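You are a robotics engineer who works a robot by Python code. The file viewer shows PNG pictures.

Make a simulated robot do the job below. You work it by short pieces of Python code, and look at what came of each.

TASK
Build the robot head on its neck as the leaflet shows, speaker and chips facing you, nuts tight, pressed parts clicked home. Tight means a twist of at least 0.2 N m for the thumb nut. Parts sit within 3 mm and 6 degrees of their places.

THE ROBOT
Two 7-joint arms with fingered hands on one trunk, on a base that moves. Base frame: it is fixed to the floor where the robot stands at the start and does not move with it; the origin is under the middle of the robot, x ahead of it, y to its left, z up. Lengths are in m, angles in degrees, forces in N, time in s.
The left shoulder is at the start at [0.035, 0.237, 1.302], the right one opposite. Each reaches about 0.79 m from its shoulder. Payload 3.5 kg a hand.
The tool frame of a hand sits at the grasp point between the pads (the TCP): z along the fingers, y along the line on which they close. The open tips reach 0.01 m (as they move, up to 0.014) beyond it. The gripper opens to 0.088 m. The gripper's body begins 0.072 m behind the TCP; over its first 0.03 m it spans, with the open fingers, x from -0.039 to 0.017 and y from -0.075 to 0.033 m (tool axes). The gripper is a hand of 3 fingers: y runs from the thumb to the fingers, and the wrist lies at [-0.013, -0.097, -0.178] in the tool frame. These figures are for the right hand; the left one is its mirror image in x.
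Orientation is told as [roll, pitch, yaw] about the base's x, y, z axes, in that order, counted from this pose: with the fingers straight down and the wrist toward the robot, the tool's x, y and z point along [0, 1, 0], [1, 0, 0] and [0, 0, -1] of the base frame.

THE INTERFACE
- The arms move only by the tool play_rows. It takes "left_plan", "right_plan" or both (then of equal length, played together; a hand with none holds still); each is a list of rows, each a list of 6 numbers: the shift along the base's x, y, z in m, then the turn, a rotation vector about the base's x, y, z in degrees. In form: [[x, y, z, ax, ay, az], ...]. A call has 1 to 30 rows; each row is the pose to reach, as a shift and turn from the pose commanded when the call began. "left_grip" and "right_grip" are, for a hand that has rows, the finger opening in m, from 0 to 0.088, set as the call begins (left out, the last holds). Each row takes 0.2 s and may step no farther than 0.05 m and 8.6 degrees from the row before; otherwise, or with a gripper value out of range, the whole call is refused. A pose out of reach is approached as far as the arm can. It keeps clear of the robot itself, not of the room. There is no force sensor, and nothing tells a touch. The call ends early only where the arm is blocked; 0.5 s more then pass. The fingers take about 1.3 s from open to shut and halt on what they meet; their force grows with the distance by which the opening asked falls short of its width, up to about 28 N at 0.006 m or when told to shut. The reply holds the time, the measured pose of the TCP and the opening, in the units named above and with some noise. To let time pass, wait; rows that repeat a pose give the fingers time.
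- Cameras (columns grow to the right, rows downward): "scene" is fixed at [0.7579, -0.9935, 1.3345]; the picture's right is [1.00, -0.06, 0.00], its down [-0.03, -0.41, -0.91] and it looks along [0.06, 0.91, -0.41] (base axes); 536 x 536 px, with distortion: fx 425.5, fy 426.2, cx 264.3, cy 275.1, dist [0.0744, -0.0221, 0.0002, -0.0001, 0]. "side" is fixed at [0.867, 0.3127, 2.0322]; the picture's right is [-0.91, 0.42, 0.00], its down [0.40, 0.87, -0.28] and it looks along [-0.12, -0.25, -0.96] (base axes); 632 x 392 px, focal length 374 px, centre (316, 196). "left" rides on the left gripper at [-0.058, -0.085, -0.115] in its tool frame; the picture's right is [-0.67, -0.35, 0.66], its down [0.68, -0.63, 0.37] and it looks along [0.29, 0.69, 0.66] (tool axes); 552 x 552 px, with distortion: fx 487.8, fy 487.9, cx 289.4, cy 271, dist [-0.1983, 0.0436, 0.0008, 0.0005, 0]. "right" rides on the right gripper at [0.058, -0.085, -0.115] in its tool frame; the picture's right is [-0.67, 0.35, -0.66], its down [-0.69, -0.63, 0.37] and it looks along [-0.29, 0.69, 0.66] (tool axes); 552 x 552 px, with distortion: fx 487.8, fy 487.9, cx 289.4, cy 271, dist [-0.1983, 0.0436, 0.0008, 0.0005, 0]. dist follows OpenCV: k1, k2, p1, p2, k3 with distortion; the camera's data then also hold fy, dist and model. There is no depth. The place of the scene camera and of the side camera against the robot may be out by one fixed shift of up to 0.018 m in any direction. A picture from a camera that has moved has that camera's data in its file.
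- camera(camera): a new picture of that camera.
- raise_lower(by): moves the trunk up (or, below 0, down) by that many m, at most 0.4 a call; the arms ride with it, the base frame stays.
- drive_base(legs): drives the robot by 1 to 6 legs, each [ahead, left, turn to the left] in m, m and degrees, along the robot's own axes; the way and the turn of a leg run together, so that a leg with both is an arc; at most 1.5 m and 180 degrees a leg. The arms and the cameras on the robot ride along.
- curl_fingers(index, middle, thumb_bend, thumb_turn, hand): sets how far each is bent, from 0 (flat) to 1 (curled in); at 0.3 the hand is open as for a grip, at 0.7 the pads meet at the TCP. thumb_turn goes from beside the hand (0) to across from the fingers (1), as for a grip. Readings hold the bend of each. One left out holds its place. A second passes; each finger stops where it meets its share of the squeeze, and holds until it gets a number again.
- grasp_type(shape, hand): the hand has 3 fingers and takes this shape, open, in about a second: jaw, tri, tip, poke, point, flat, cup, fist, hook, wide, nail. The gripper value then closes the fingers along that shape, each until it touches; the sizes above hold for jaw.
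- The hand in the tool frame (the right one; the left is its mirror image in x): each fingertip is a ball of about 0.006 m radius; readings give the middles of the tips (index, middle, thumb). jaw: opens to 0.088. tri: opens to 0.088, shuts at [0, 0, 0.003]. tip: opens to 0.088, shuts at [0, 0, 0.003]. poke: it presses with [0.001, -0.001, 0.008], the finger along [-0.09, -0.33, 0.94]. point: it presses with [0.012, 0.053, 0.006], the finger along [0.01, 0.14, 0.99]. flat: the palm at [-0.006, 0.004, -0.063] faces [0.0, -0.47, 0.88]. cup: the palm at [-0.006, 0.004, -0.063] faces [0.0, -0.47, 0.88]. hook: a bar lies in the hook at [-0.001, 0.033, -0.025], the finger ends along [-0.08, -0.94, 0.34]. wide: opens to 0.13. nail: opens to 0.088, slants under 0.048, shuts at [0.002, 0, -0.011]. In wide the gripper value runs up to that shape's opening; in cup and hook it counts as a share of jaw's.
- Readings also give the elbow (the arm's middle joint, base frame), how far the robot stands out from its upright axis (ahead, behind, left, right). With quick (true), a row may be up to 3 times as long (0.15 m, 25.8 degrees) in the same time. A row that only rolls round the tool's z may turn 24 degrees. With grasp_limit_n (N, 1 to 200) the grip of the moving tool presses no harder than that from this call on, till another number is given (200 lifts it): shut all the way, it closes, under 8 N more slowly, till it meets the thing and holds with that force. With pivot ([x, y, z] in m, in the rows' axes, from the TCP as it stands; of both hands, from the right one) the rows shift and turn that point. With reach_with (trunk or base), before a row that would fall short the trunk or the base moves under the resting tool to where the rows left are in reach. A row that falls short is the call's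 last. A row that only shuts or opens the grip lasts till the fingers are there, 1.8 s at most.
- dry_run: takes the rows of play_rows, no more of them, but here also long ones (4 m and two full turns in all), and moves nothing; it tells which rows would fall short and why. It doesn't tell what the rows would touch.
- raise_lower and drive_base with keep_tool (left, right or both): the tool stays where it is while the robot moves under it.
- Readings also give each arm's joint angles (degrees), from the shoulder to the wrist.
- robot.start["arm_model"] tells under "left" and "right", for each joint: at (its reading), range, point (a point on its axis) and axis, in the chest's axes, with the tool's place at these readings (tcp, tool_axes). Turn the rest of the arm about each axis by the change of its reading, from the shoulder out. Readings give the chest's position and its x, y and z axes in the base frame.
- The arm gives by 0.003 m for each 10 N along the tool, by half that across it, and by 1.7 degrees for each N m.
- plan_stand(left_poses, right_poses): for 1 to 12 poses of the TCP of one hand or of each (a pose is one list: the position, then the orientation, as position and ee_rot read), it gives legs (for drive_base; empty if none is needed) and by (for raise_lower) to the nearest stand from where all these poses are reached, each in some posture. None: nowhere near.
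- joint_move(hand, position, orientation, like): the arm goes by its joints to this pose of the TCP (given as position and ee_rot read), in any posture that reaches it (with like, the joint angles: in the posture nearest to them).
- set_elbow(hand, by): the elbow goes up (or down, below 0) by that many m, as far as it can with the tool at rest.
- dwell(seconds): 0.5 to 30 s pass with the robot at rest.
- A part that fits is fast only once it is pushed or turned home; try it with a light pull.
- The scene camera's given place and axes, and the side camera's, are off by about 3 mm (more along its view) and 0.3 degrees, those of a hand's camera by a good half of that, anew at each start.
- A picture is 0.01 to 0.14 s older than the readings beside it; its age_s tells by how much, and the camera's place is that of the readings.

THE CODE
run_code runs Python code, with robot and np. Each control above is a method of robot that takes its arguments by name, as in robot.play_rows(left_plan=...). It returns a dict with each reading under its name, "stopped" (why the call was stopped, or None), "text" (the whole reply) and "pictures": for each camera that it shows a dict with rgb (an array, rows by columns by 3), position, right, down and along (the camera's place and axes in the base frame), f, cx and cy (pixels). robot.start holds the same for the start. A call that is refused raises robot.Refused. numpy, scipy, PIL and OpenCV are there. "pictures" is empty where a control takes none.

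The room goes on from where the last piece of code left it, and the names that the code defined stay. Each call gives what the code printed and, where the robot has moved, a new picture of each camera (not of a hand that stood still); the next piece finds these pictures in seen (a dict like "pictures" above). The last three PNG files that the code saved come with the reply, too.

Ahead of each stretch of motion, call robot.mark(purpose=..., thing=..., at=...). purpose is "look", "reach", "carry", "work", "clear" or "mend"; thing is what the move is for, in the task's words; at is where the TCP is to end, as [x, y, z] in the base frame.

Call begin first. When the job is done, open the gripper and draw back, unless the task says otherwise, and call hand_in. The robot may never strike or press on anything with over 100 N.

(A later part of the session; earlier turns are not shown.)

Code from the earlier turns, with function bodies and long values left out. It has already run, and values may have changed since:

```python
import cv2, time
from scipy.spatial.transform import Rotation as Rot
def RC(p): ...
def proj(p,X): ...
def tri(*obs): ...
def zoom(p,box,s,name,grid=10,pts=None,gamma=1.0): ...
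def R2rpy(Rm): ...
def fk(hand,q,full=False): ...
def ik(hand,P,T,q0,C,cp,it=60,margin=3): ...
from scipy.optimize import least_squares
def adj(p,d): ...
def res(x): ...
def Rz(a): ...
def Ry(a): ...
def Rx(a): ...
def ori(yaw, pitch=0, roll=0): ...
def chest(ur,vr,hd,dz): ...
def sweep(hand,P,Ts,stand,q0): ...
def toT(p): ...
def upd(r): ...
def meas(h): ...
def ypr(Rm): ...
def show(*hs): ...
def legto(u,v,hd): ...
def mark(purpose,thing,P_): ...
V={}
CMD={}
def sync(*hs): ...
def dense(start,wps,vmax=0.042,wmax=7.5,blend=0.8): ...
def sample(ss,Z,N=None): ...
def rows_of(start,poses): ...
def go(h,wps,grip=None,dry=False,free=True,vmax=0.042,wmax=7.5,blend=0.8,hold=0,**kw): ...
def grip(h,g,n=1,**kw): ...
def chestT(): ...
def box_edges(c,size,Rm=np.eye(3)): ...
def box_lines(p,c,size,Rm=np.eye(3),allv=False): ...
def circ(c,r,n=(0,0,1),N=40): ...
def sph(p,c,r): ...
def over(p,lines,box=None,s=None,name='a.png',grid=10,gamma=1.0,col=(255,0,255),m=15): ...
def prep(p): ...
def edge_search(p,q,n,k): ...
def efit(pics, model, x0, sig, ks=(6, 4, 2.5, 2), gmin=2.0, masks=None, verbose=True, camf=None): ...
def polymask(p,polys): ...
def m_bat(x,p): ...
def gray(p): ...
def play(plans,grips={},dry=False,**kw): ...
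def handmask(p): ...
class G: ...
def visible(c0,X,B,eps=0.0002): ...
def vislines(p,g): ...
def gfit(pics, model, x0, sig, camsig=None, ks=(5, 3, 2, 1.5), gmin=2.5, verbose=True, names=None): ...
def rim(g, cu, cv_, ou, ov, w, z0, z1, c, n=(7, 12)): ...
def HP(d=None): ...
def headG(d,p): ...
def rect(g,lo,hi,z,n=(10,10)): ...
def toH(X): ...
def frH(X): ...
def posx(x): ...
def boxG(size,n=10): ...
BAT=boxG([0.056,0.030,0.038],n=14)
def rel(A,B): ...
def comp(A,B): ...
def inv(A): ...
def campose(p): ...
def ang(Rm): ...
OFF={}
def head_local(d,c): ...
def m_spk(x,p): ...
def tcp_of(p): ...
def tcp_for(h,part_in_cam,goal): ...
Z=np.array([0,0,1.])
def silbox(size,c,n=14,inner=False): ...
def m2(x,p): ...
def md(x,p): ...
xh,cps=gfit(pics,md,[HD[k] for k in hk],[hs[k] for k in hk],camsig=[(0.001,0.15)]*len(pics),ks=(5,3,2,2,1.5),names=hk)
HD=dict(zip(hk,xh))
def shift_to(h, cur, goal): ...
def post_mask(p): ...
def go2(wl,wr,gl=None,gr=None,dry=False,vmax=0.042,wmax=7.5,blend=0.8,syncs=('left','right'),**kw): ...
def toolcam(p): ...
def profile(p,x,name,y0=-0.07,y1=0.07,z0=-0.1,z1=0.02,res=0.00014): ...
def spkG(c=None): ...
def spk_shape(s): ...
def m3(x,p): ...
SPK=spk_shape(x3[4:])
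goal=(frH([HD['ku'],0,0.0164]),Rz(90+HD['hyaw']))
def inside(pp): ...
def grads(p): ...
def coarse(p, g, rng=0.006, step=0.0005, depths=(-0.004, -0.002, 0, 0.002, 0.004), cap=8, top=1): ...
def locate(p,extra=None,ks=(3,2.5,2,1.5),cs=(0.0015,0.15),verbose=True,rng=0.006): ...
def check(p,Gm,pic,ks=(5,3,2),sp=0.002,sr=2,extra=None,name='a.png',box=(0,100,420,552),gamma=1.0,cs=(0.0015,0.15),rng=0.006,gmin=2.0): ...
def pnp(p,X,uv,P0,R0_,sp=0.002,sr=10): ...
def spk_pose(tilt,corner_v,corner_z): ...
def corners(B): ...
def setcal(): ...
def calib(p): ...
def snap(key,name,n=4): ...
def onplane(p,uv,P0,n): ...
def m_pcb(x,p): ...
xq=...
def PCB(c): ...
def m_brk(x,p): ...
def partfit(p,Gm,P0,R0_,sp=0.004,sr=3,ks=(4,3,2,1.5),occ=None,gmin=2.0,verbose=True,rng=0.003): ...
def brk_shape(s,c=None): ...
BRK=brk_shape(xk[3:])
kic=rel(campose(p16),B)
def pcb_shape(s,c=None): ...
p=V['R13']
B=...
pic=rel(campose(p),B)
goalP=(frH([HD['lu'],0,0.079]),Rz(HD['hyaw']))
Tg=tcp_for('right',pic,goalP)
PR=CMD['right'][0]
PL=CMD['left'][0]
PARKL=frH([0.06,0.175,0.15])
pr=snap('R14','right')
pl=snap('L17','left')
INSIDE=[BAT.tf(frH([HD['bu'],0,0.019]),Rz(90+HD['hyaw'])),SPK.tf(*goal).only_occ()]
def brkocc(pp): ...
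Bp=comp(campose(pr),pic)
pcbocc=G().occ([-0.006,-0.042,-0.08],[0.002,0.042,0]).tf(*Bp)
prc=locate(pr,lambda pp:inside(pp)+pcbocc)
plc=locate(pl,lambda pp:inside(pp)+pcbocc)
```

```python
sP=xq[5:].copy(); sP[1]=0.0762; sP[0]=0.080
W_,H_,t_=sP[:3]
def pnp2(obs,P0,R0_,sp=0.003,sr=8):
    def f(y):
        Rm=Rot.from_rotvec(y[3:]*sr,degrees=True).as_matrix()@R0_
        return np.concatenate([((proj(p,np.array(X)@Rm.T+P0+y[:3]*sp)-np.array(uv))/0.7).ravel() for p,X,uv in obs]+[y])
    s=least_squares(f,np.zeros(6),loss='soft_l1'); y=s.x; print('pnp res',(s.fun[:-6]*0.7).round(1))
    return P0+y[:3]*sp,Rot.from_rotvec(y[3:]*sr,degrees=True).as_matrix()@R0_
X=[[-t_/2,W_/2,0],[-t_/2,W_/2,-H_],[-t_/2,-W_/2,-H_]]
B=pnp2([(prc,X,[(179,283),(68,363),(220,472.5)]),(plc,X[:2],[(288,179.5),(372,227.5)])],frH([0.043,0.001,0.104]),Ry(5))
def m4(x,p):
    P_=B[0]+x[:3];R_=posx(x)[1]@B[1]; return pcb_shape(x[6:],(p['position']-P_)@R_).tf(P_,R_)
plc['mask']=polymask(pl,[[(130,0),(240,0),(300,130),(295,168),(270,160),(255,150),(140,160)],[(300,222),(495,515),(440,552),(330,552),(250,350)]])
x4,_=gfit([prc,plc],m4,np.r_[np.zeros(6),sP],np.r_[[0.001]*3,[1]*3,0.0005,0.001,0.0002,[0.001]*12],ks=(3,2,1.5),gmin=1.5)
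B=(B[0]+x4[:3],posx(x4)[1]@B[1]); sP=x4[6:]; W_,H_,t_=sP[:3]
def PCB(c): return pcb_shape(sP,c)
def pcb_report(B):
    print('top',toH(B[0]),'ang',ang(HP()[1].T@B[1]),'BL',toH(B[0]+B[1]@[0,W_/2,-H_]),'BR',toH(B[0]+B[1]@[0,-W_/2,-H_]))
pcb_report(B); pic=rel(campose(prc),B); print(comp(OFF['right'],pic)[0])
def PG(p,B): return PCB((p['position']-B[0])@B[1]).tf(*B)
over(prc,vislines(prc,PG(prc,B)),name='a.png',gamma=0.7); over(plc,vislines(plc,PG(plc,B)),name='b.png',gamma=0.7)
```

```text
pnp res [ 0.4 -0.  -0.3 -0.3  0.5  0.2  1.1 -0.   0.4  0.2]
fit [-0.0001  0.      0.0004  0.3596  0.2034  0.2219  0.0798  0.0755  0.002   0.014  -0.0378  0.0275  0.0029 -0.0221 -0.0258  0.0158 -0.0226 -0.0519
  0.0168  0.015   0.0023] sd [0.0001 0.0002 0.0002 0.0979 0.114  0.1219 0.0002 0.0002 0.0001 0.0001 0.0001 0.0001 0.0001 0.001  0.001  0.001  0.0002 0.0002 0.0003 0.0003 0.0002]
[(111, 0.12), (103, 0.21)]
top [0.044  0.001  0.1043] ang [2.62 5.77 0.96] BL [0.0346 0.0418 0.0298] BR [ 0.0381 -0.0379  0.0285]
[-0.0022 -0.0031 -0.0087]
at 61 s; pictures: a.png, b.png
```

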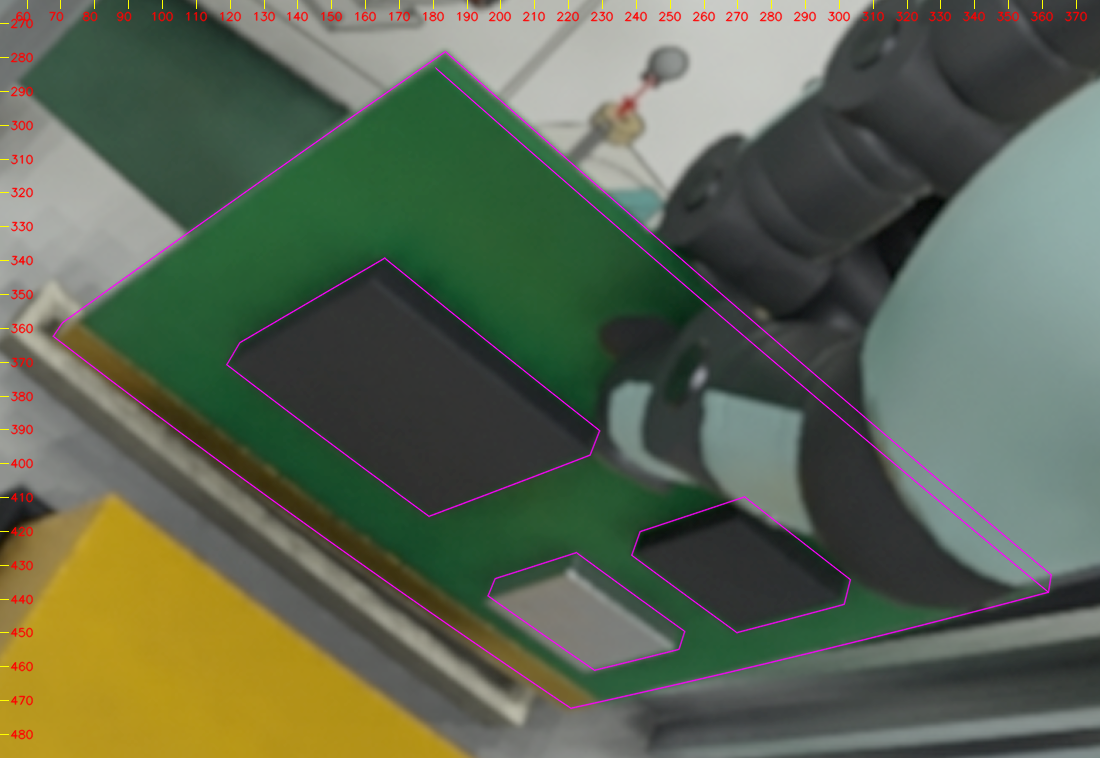

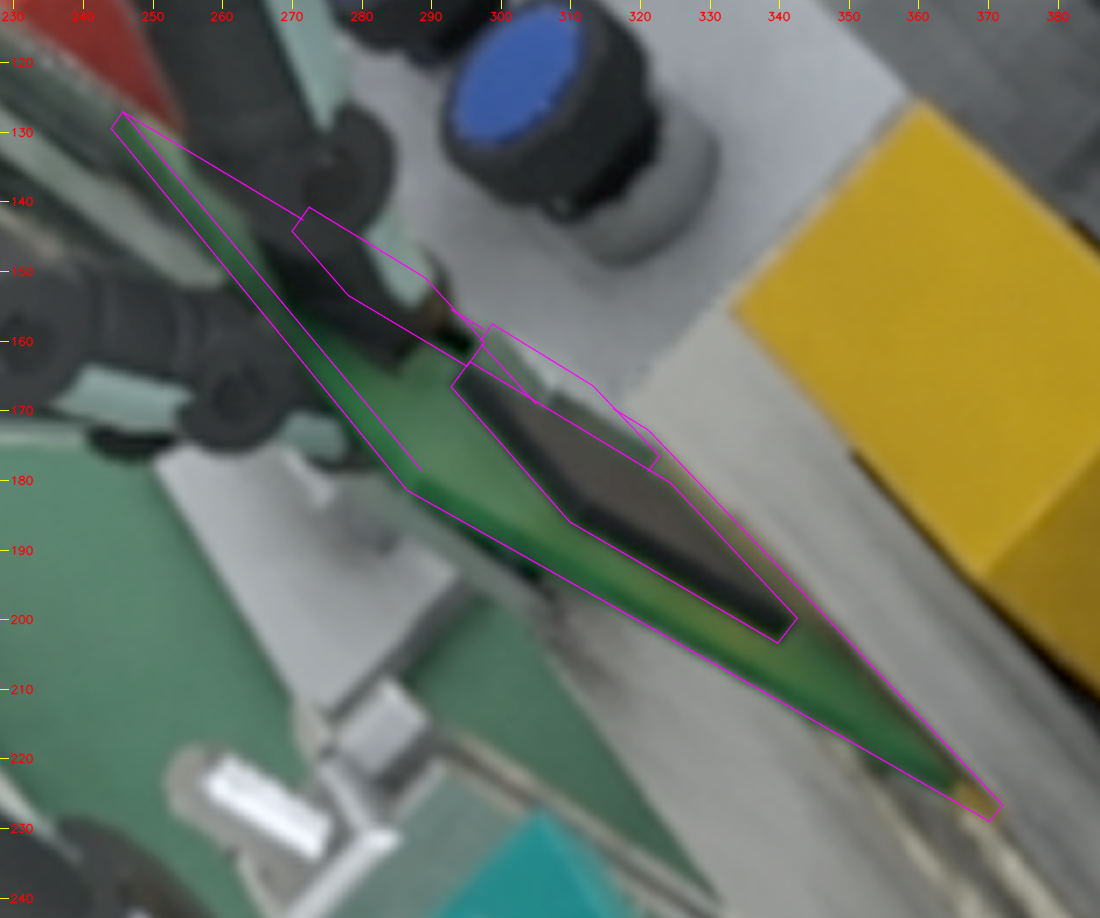

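```python
def pcb_goal(zb): return (frH([HD['lu'],0,zb+H_]),Rz(HD['hyaw']))
T1=shift_to('right',B,pcb_goal(0.0118)); print(T1[0]-CMD['right'][0],ypr(T1[1]))
go('right',[(T1[0]+0.006*Z,T1[1],0.012),(T1[0],None,0.006)],free=False,blend=0.3,wmax=4)
def stereo_pcb(n):
    global pic
    pr=snap('R%d'%n,'right'); pl=snap('L%d'%n+'s','left')
    Bp=comp(campose(pr),pic); occ=G().occ([-0.004,-0.041,-H_],[0.001,0.041,0]).tf(*Bp)
    P_,R_=pr['tcp']; m=np.zeros((552,552),np.uint8)
    for a,b,r_ in(((0,-0.006,0.002),(0.01,-0.03,-0.06),22),((0,0.006,0.002),(0,0.03,-0.06),20),((0,0.03,-0.06),(0,-0.08,-0.12),45)):
        q=proj(pl,[P_+R_@a,P_+R_@b]).astype(int); cv2.line(m,tuple(q[0]),tuple(q[1]),1,r_*2)
    pl['mask']=polymask(pl,[[(300,222),(495,515),(440,552),(330,552),(250,350)]])|(m>0)
    prc=locate(pr,lambda pp:inside(pp)+occ); plc=locate(pl,lambda pp:inside(pp)+occ)
    B0=comp(campose(prc),pic); slot=G().occ([HD['lu']-0.0042,-0.0435,0],[HD['lu']-0.0013,0.0435,0.009]).tf(*HP())+INSIDE[0].only_occ()
    x,_=gfit([prc,plc],lambda x,p:PG(p,(B0[0]+x[:3],posx(x)[1]@B0[1]))+slot,np.zeros(6),[0.001]*3+[1]*3,ks=(4,3,2,1.5),gmin=1.5)
    B=(B0[0]+x[:3],posx(x)[1]@B0[1]); pcb_report(B); pic=rel(campose(prc),B); print('in tool',comp(OFF['right'],pic)[0])
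    sl=G(); rect(sl,(HD['lu']-0.0042,-0.0435),(HD['lu']+0.0042,0.0435),0.009); sl=sl.tf(*HP())
    over(prc,vislines(prc,PG(prc,B)+sl),name='a.png',gamma=0.7); over(plc,vislines(plc,PG(plc,B)+sl),name='b.png',gamma=0.7)
    return B,prc,plc
B,prc,plc=stereo_pcb(15)
```

```text
[ 0.0003 -0.0013 -0.0167] [-3.4266 -6.1148 -1.5242]
right 5 rows; at [ 0.7022 -0.187   0.9179] ypr [-3.6 -6.1 -1.6] err mm [0.4 1.9 3. ] open 0.0002 t 61.9
cam shift [ 1.8 -0.6 -1.4] in tool [-0.4  1.6  1.6] rot [-0.23  0.18 -0.11] score 0.88
cam shift [-0.3 -1.1  1.2] in tool [-0.3  1.1 -1.2] rot [-0.17  0.13  0.04] score 0.87
fit [ 0.0009 -0.0006 -0.0008  0.902   0.3978 -0.344 ] sd [0.0001 0.0001 0.0001 0.0672 0.0686 0.0727]
[(127, 0.22), (104, 0.29)]
top [ 0.0447 -0.0008  0.0857] ang [-0.53  0.26  0.95] BL [0.0448 0.0403 0.0109] BR [ 0.044  -0.0395  0.0096]
in tool [-0.0026 -0.0023 -0.0078]
at 62 s; pictures: scene, right, side, a.png, b.png
```

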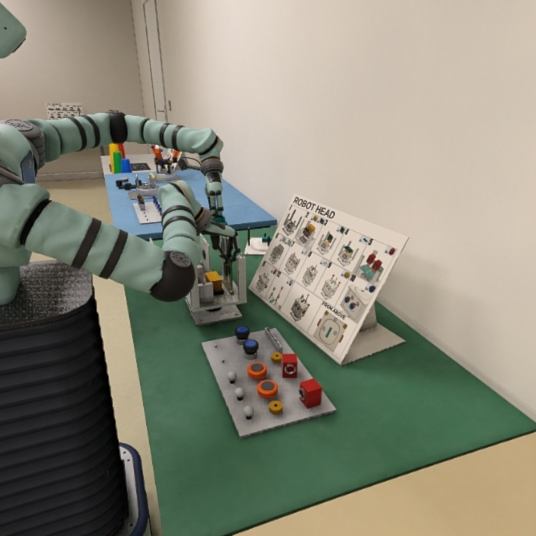

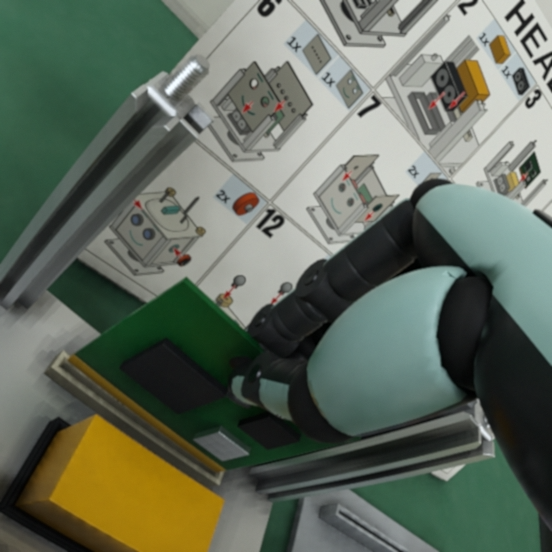

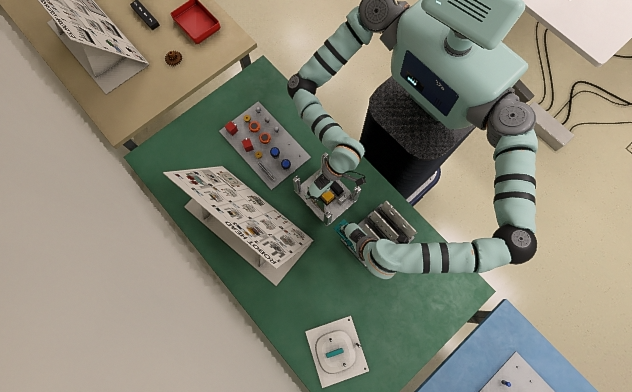

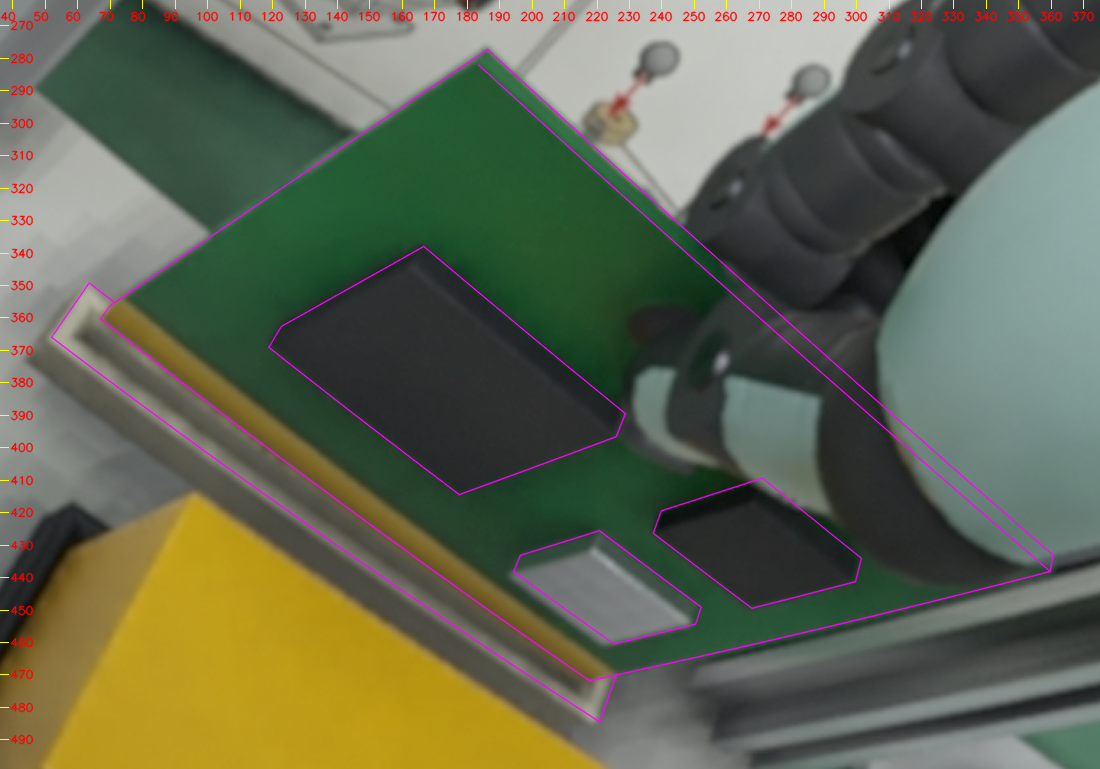

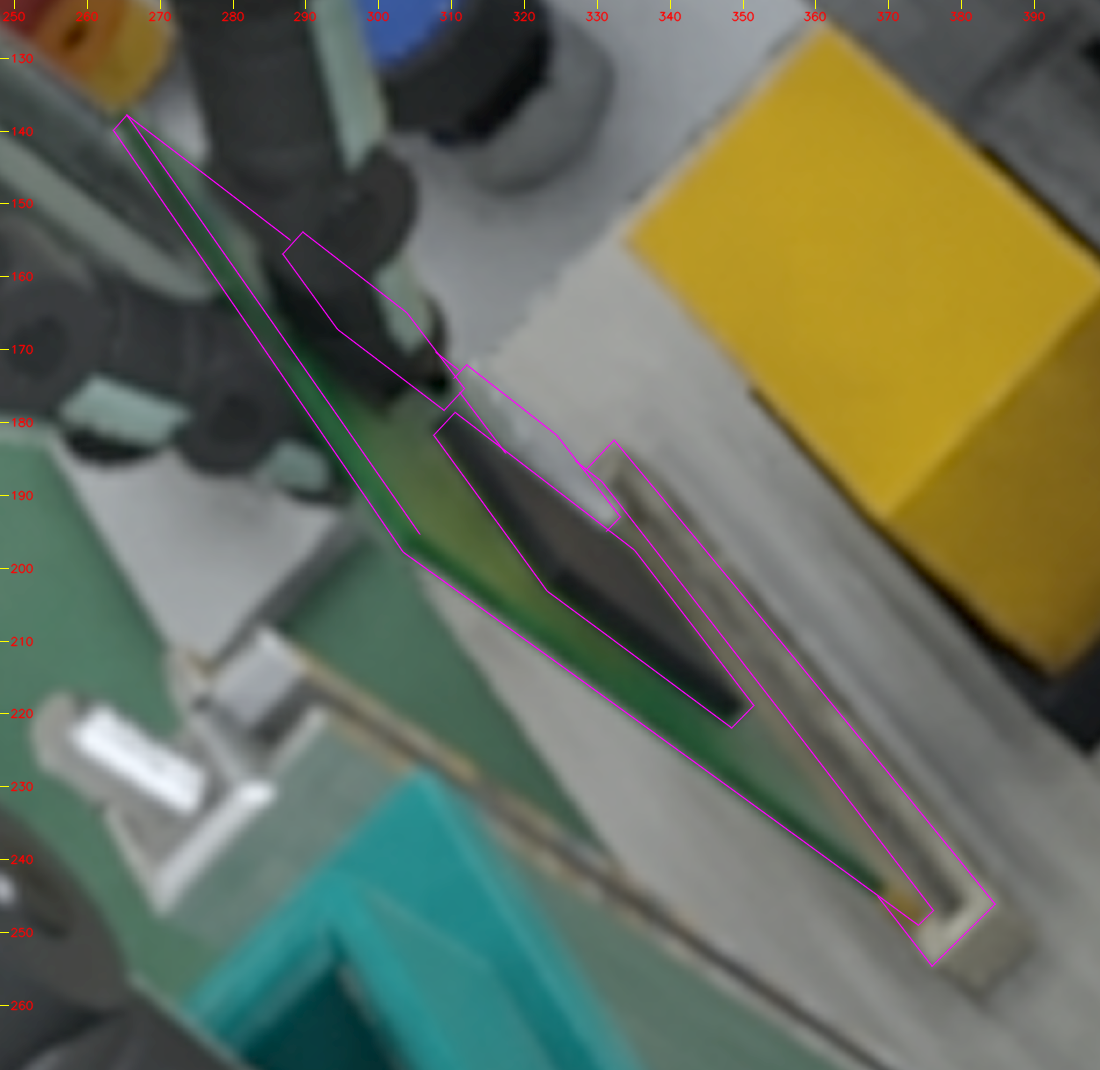

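```python
g1=pcb_goal(0.0108); g1=(g1[0]+[0.0002,0,0],g1[1])
T1=shift_to('right',B,g1); print(T1[0]-CMD['right'][0],ypr(T1[1]))
mark('work','circuit board',T1[0]-0.01*Z)
play({'right':[T1,T1,(T1[0]-0.002*Z,T1[1]),(T1[0]-0.004*Z,T1[1]),(T1[0]-0.006*Z,T1[1])]}); show('right')
B,prc,plc=stereo_pcb(16)
```

```text
[-0.0012  0.0007  0.0006] [-2.7954 -6.4306 -2.4633]
right [ 0.7017 -0.1855  0.9155] ypr [-3.2 -6.8 -2.8] open 0.0002 q [61.1, 21.6, -56.1, 103.5, 58.6, -124.6, 117.5] elb [ 0.516 -0.461  1.017]
t 63.1 base [ 0.1955 -0.1846] 0.6 chest [ 0.2037 -0.1844  1.17  ]
cam shift [ 1.8  0.  -1. ] in tool [0.2 1.7 1.2] rot [-0.27  0.24 -0.17] score 0.87
cam shift [-0.5 -1.   1.2] in tool [-0.5  1.  -1.2] rot [-0.19  0.11  0.03] score 0.88
fit [ 0.0001  0.0009  0.0008 -1.0321  0.593   1.3147] sd [0.0001 0.0001 0.0001 0.0736 0.0736 0.0776]
[(117, 0.24), (110, 0.66)]
top [0.0441 0.0019 0.085 ] ang [ 1.15  0.28 -1.28] BL [0.043  0.0401 0.0086] BR [ 0.0446 -0.0397  0.0104]
in tool [-0.0017 -0.0021 -0.0087]
at 63 s; pictures: scene, side, a.png, b.png
```

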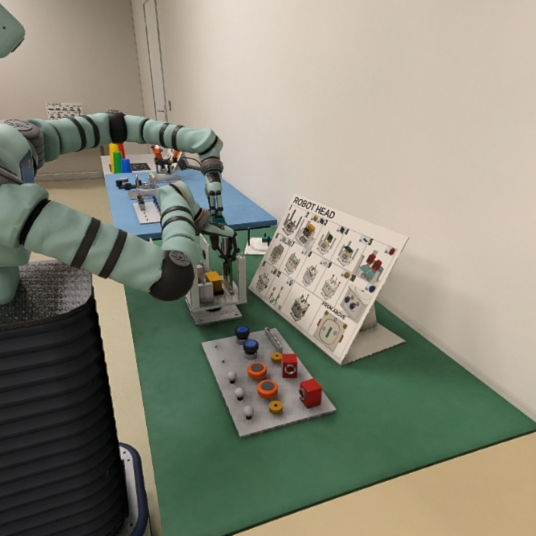

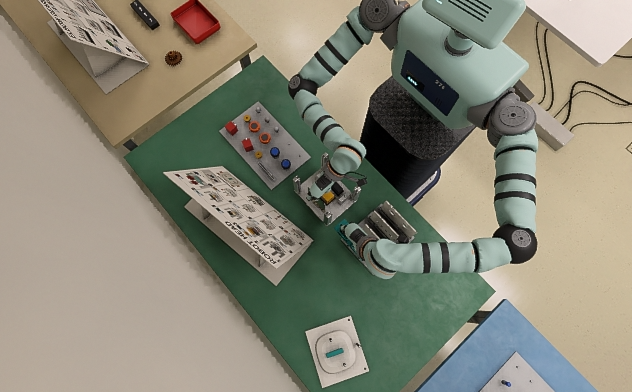

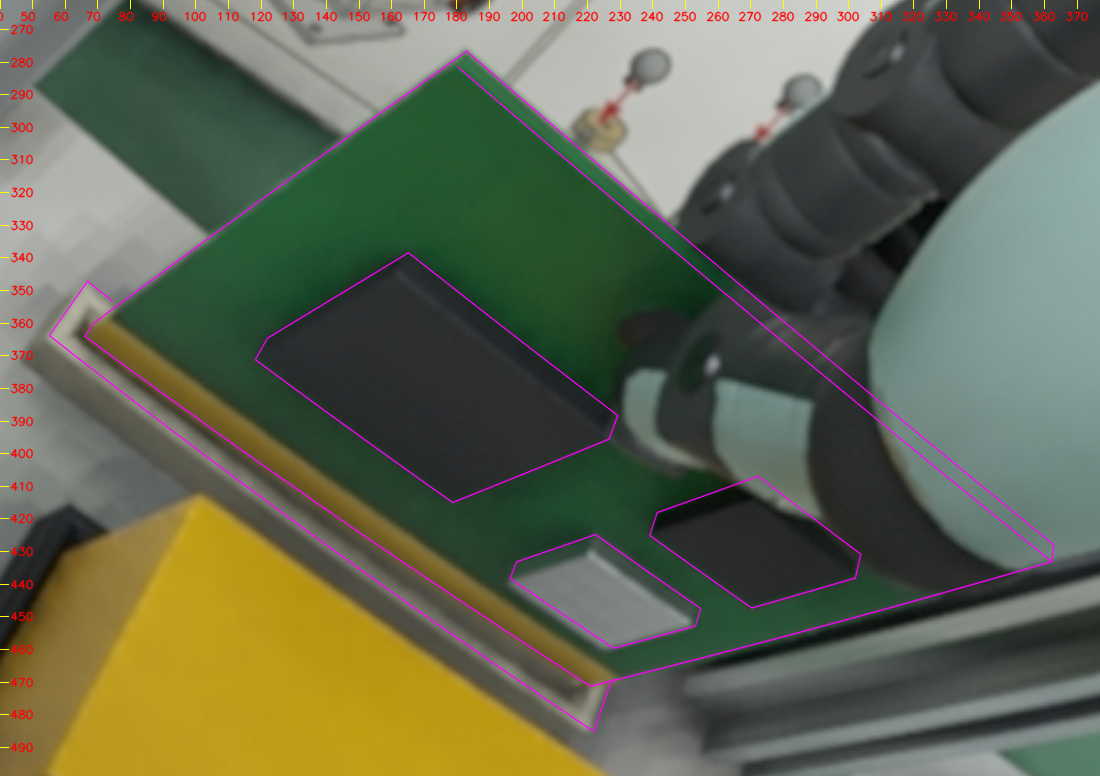

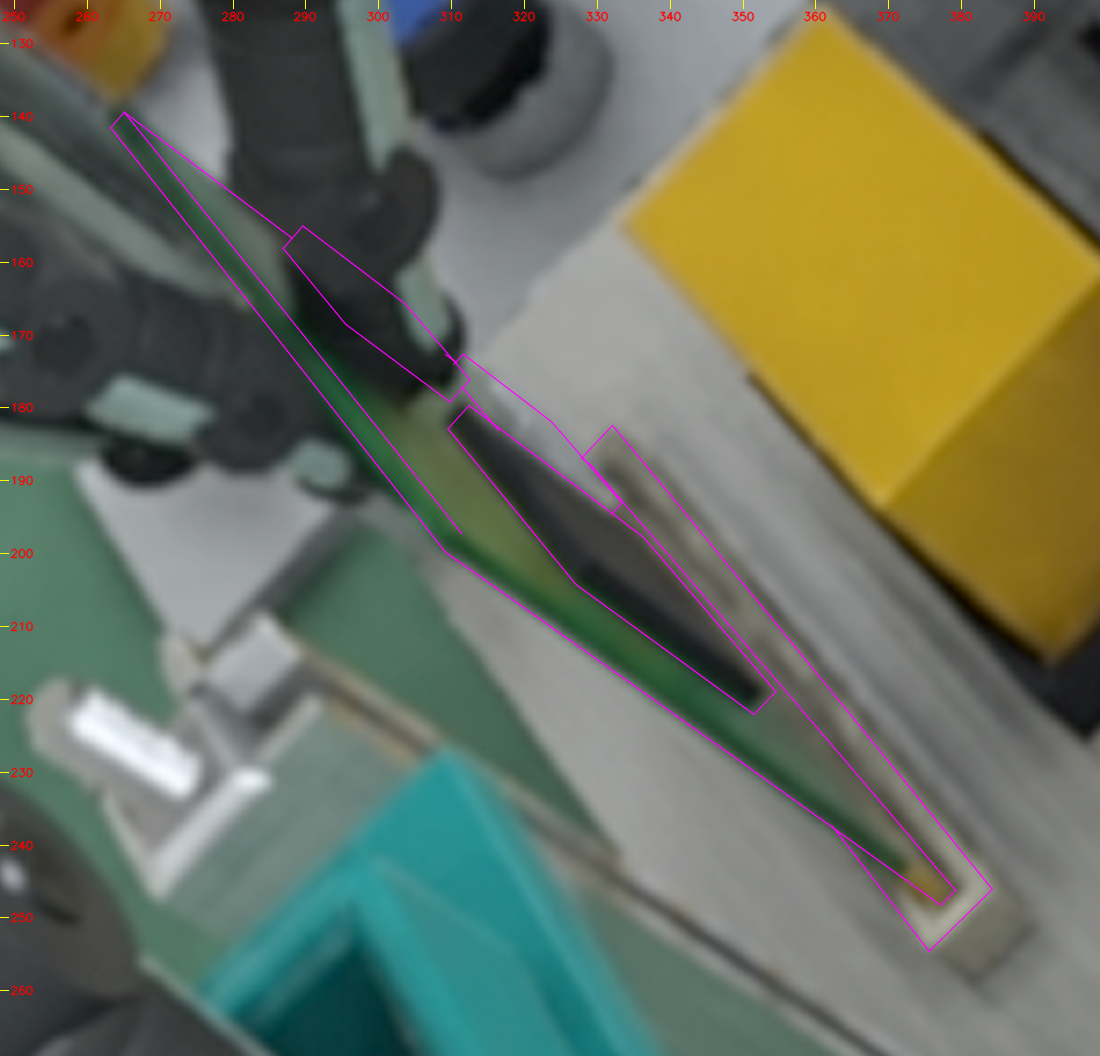

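```python
mark('mend','circuit board',CMD['right'][0])
T0=CMD['right']; T2=(T0[0]+[-0.0008,0,0.0080],T0[1])
play({'right':[(T0[0]+0.004*Z,T0[1]),(T0[0]+0.008*Z,T0[1]),T2]}); show('right')
B,prc,plc=stereo_pcb(17)
zoom(prc,(40,335,125,405),12,'c.png',gamma=0.7,grid=5)
```

```text
right [ 0.7023 -0.1854  0.9184] ypr [-3.1 -6.7 -2.8] open 0.0002 q [61.2, 21.5, -55.5, 104.0, 59.5, -126.0, 117.8] elb [ 0.516 -0.461  1.017]
t 64.0 base [ 0.1955 -0.1846] 0.6 chest [ 0.2046 -0.1837  1.1699]
cam shift [ 3.   0.5 -1.2] in tool [0.7 2.8 1.5] rot [-0.25  0.18 -0.09] score 0.88
cam shift [-0.1 -1.   1.1] in tool [-0.1  1.  -1.1] rot [-0.12  0.13  0.08] score 0.88
fit [-0.      0.0001 -0.0004  0.3594  0.4581  0.3997] sd [0.0001 0.0001 0.0001 0.0824 0.0791 0.0839]
[(118, 0.57), (105, 0.51)]
top [0.044  0.0018 0.088 ] ang [ 1.58  0.94 -0.92] BL [0.0417 0.0404 0.0119] BR [ 0.0439 -0.0393  0.0131]
in tool [-0.0016 -0.0022 -0.0083]
at 64 s; pictures: scene, right, side, a.png, b.png, c.png
```

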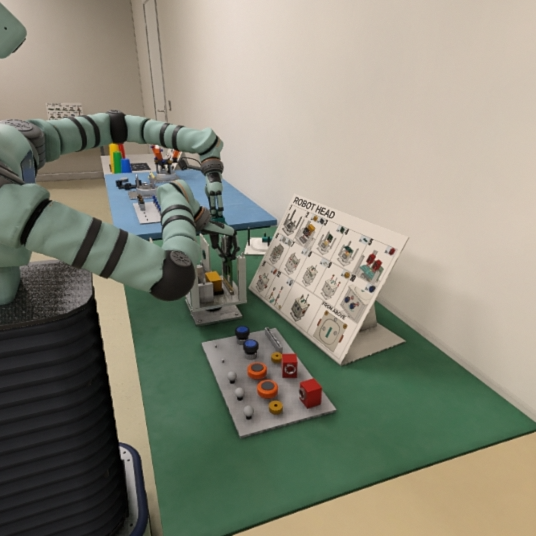

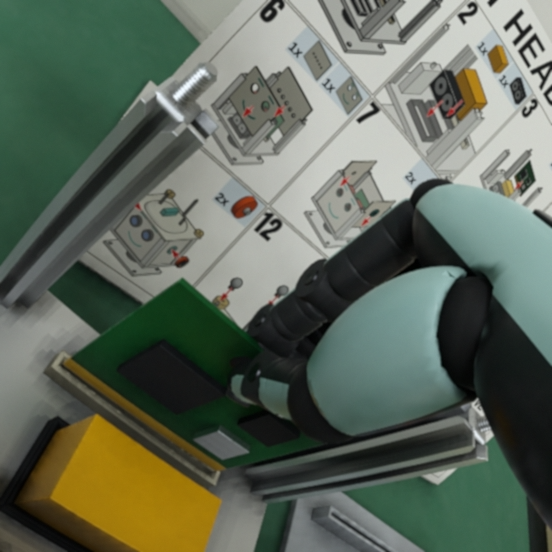

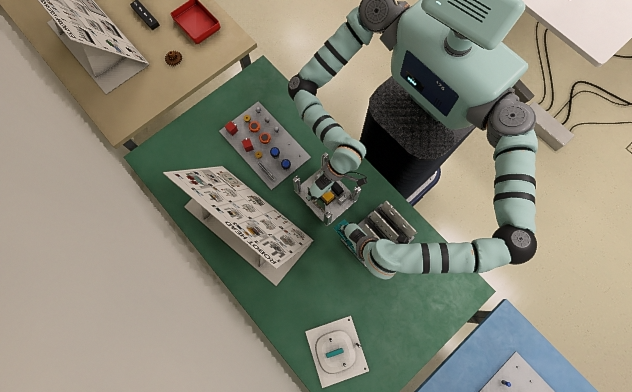

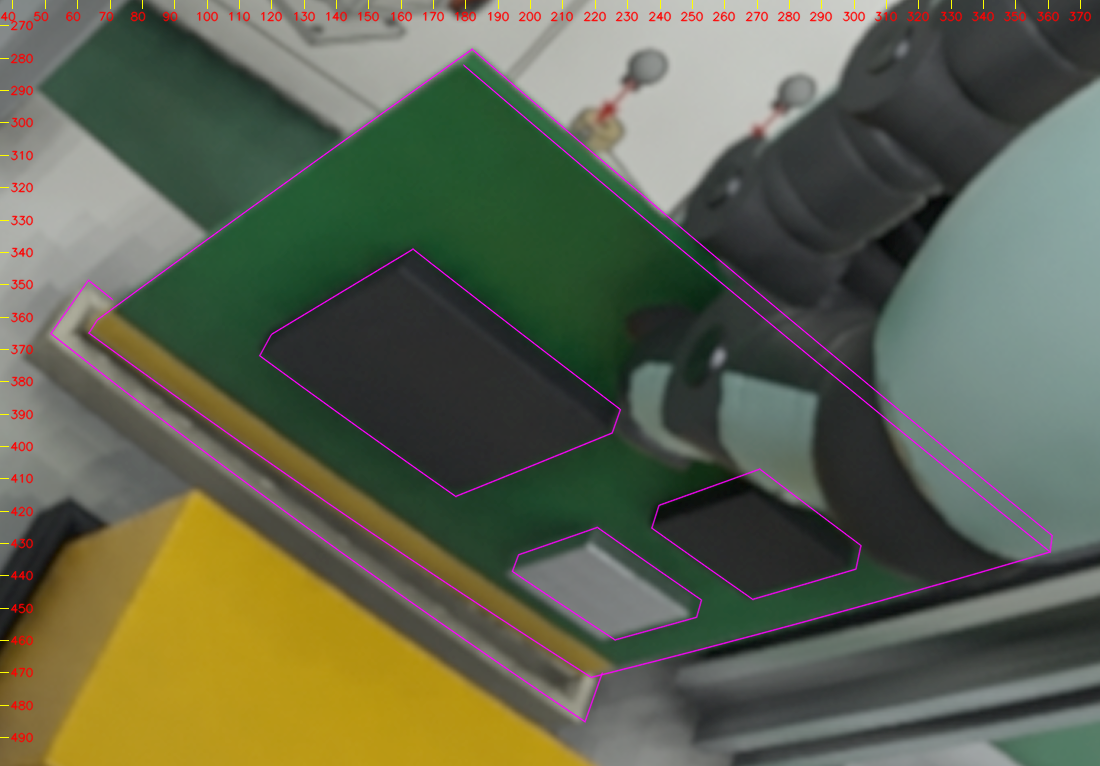

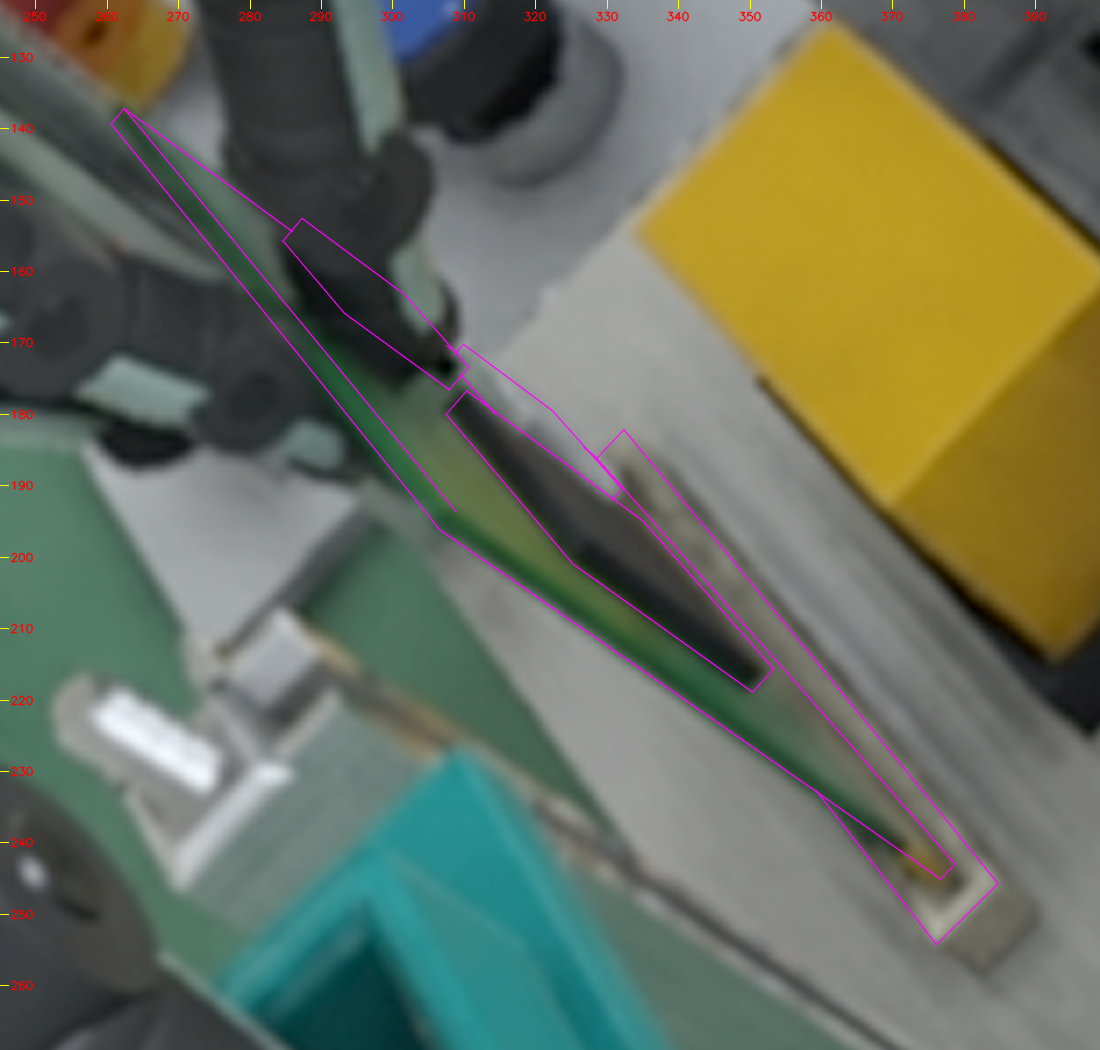

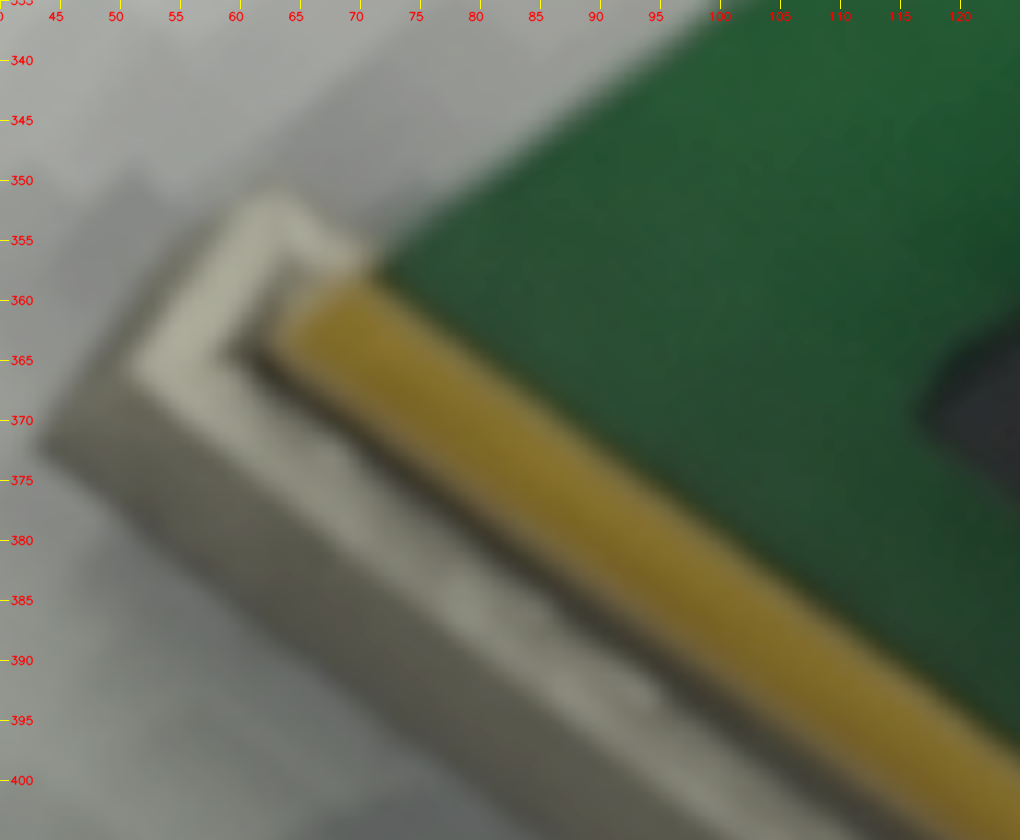

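```python
def slot_shape(s,c):
    lu,lou,lov,lh,iu,iv=s; g=silbox([2*lou,2*lov,lh],c-np.array([lu,0,lh/2]),n=16,inner=True).tf(np.array([lu,0,lh/2]),np.eye(3))
    rect(g,(lu-iu,-iv),(lu+iu,iv),lh-0.0001,(3,16)); g.B=[(np.array([lu,0,lh/2-0.0002]),np.array([lou,lov,lh/2]),np.eye(3))]
    return g
def SL(s,p): return slot_shape(s,toH(p['position'])).tf(*HP())
sS=[0.0433,0.0042,0.0435,0.0092,0.0017,0.0408]
L13c=locate(V['L13'],inside,verbose=False); L12c=locate(V['L12'],lambda pp:inside(pp).only_occ(),verbose=False); R9c=locate(V['R9'],lambda pp:inside(pp).only_occ(),verbose=False)
pp_=[cps[0],cps[1],cps[3],cps[4],cps[5],L13c]
def md(x,p): return headG(HD,p)+SL(x,p)+(inside(p) if p['rgb'] is L13c['rgb'] else G())
HD['lh']=0.008;HD['lou']=0.003;HD['lov']=0.042
sS,cc_=gfit(pp_,md,sS,[0.0005]*6,camsig=[(0.0005,0.1)]*len(pp_),ks=(2,1.5,1.5),gmin=1.5)
over(cc_[1],vislines(cc_[1],SL(sS,cc_[1])),name='a.png',gamma=0.8); over(cc_[5],vislines(cc_[5],SL(sS,cc_[5])+inside(0).only_occ()),name='b.png',gamma=0.8,box=(335,215,405,280))
over(V['L17'],[],box=(335,205,400,265),name='c.png',grid=5)
```

```text
fit [0.0428 0.0045 0.0436 0.0087 0.0014 0.0404] sd [0.     0.     0.     0.0001 0.     0.0001]
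[(488, 0.2), (296, 0.24), (338, 0.21), (421, 0.28), (331, 0.2), (249, 0.34)]
  cam 0 [-0.   0.2  0.1] [-0.03 -0.   -0.  ]
  cam 1 [0.2 0.3 0.1] [-0.07  0.01  0.01]
  cam 2 [0.  0.4 0.1] [-0.07  0.02 -0.05]
  cam 3 [-0.1  0.1  0.1] [ 0.01  0.01 -0.04]
  cam 4 [-0.1 -0.1 -0.1] [-0.01 -0.01  0.03]
  cam 5 [-0.   0.1  0. ] [-0.03 -0.01 -0.02]
at 64 s; pictures: a.png, b.png, c.png
```

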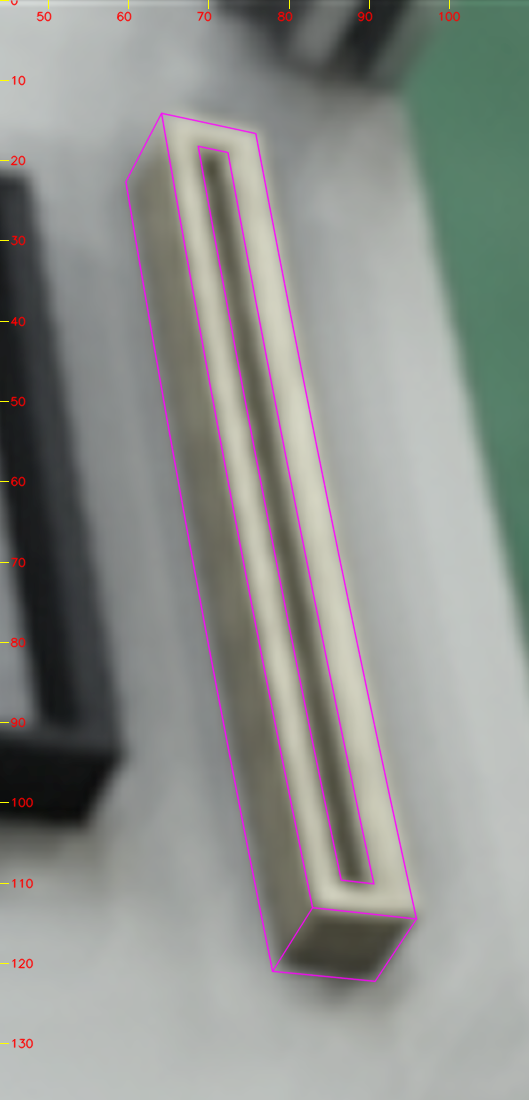

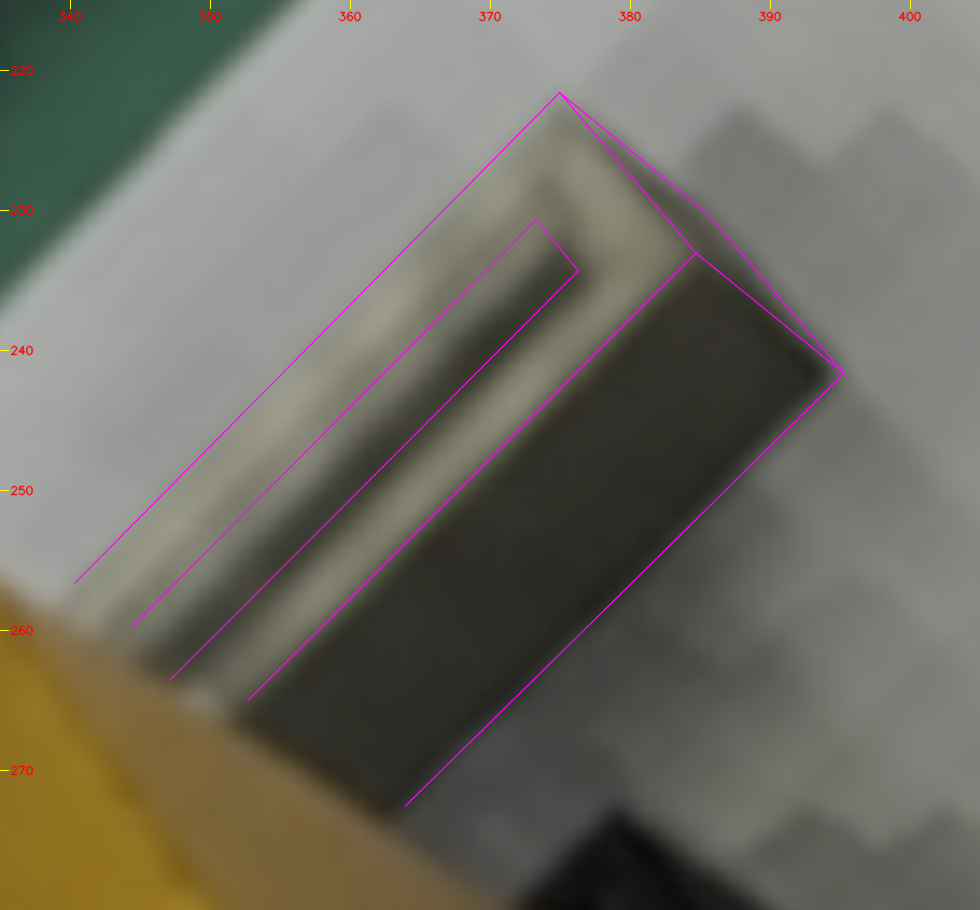

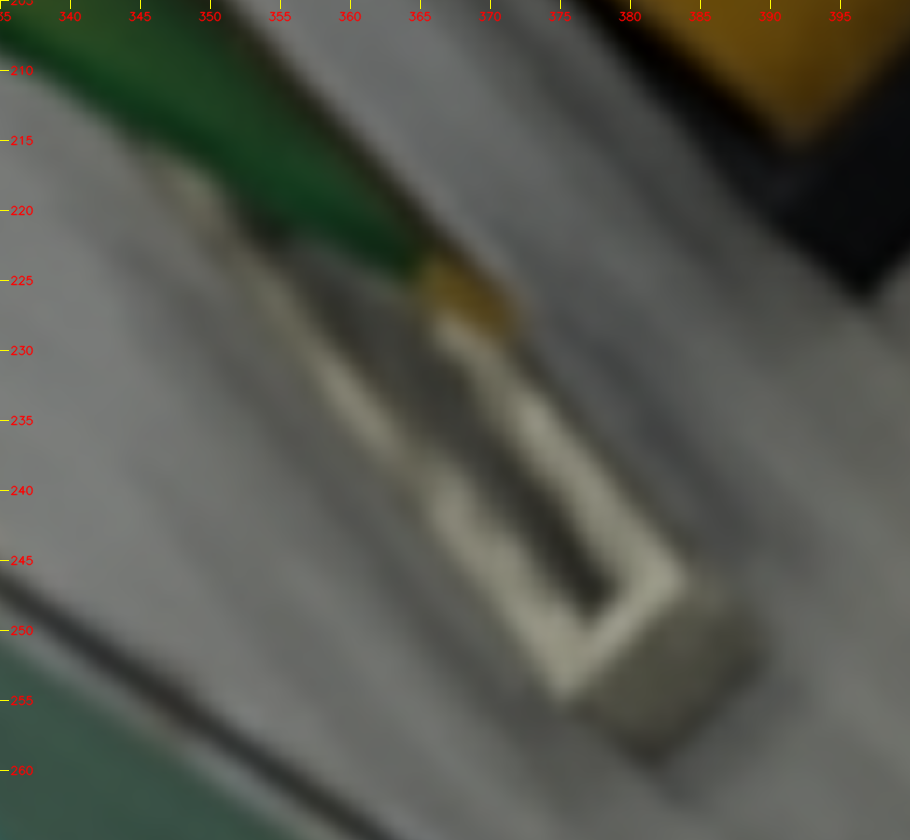

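```python
HD['lu']=0.0429; sS[0]=0.0429; sS[1]=0.0043; sS[3]=0.009
def joint(pcs,partG,B0,static,sp=0.001,sr=1,ks=(3,2,1.5,1.5),gmin=1.5,cs=(0.0008,0.1)):
    def md(x,p): return static(p)+partG(p,(B0[0]+x[:3],posx(x)[1]@B0[1]))
    x,cc_=gfit(pcs,md,np.zeros(6),np.r_[np.broadcast_to(sp,3),np.broadcast_to(sr,3)],camsig=[cs]*len(pcs),ks=ks,gmin=gmin)
    return (B0[0]+x[:3],posx(x)[1]@B0[1]),cc_
def stat(p): return headG(HD,p)+SL(sS,p)+INSIDE[0]+INSIDE[1]
B,(prc,plc)=joint([prc,plc],PG,B,stat); pcb_report(B); pic=rel(campose(prc),B); print('in tool',comp(OFF['right'],pic)[0])
over(prc,vislines(prc,PG(prc,B)+SL(sS,prc)),name='a.png',gamma=0.7); over(plc,vislines(plc,PG(plc,B)+SL(sS,plc)),name='b.png',gamma=0.7)
over(plc,[],box=(345,210,400,265),name='c.png',grid=5,gamma=0.7)
```

```text
fit [ 0.     -0.0001  0.0005  0.2446  0.1605  0.0202] sd [0.0001 0.0001 0.0001 0.0838 0.0824 0.0832]
[(365, 0.38), (552, 0.34)]
  cam 0 [-0.1  0.5  0.8] [-0.03 -0.03 -0.21]
  cam 1 [ 0.3 -0.4 -0. ] [ 0.05  0.01 -0.06]
top [0.0441 0.0018 0.0885] ang [ 1.6   1.09 -0.67] BL [0.0415 0.0407 0.0125] BR [ 0.0438 -0.039   0.0135]
in tool [-0.0017 -0.0019 -0.0078]
at 64 s; pictures: a.png, b.png, c.png
```

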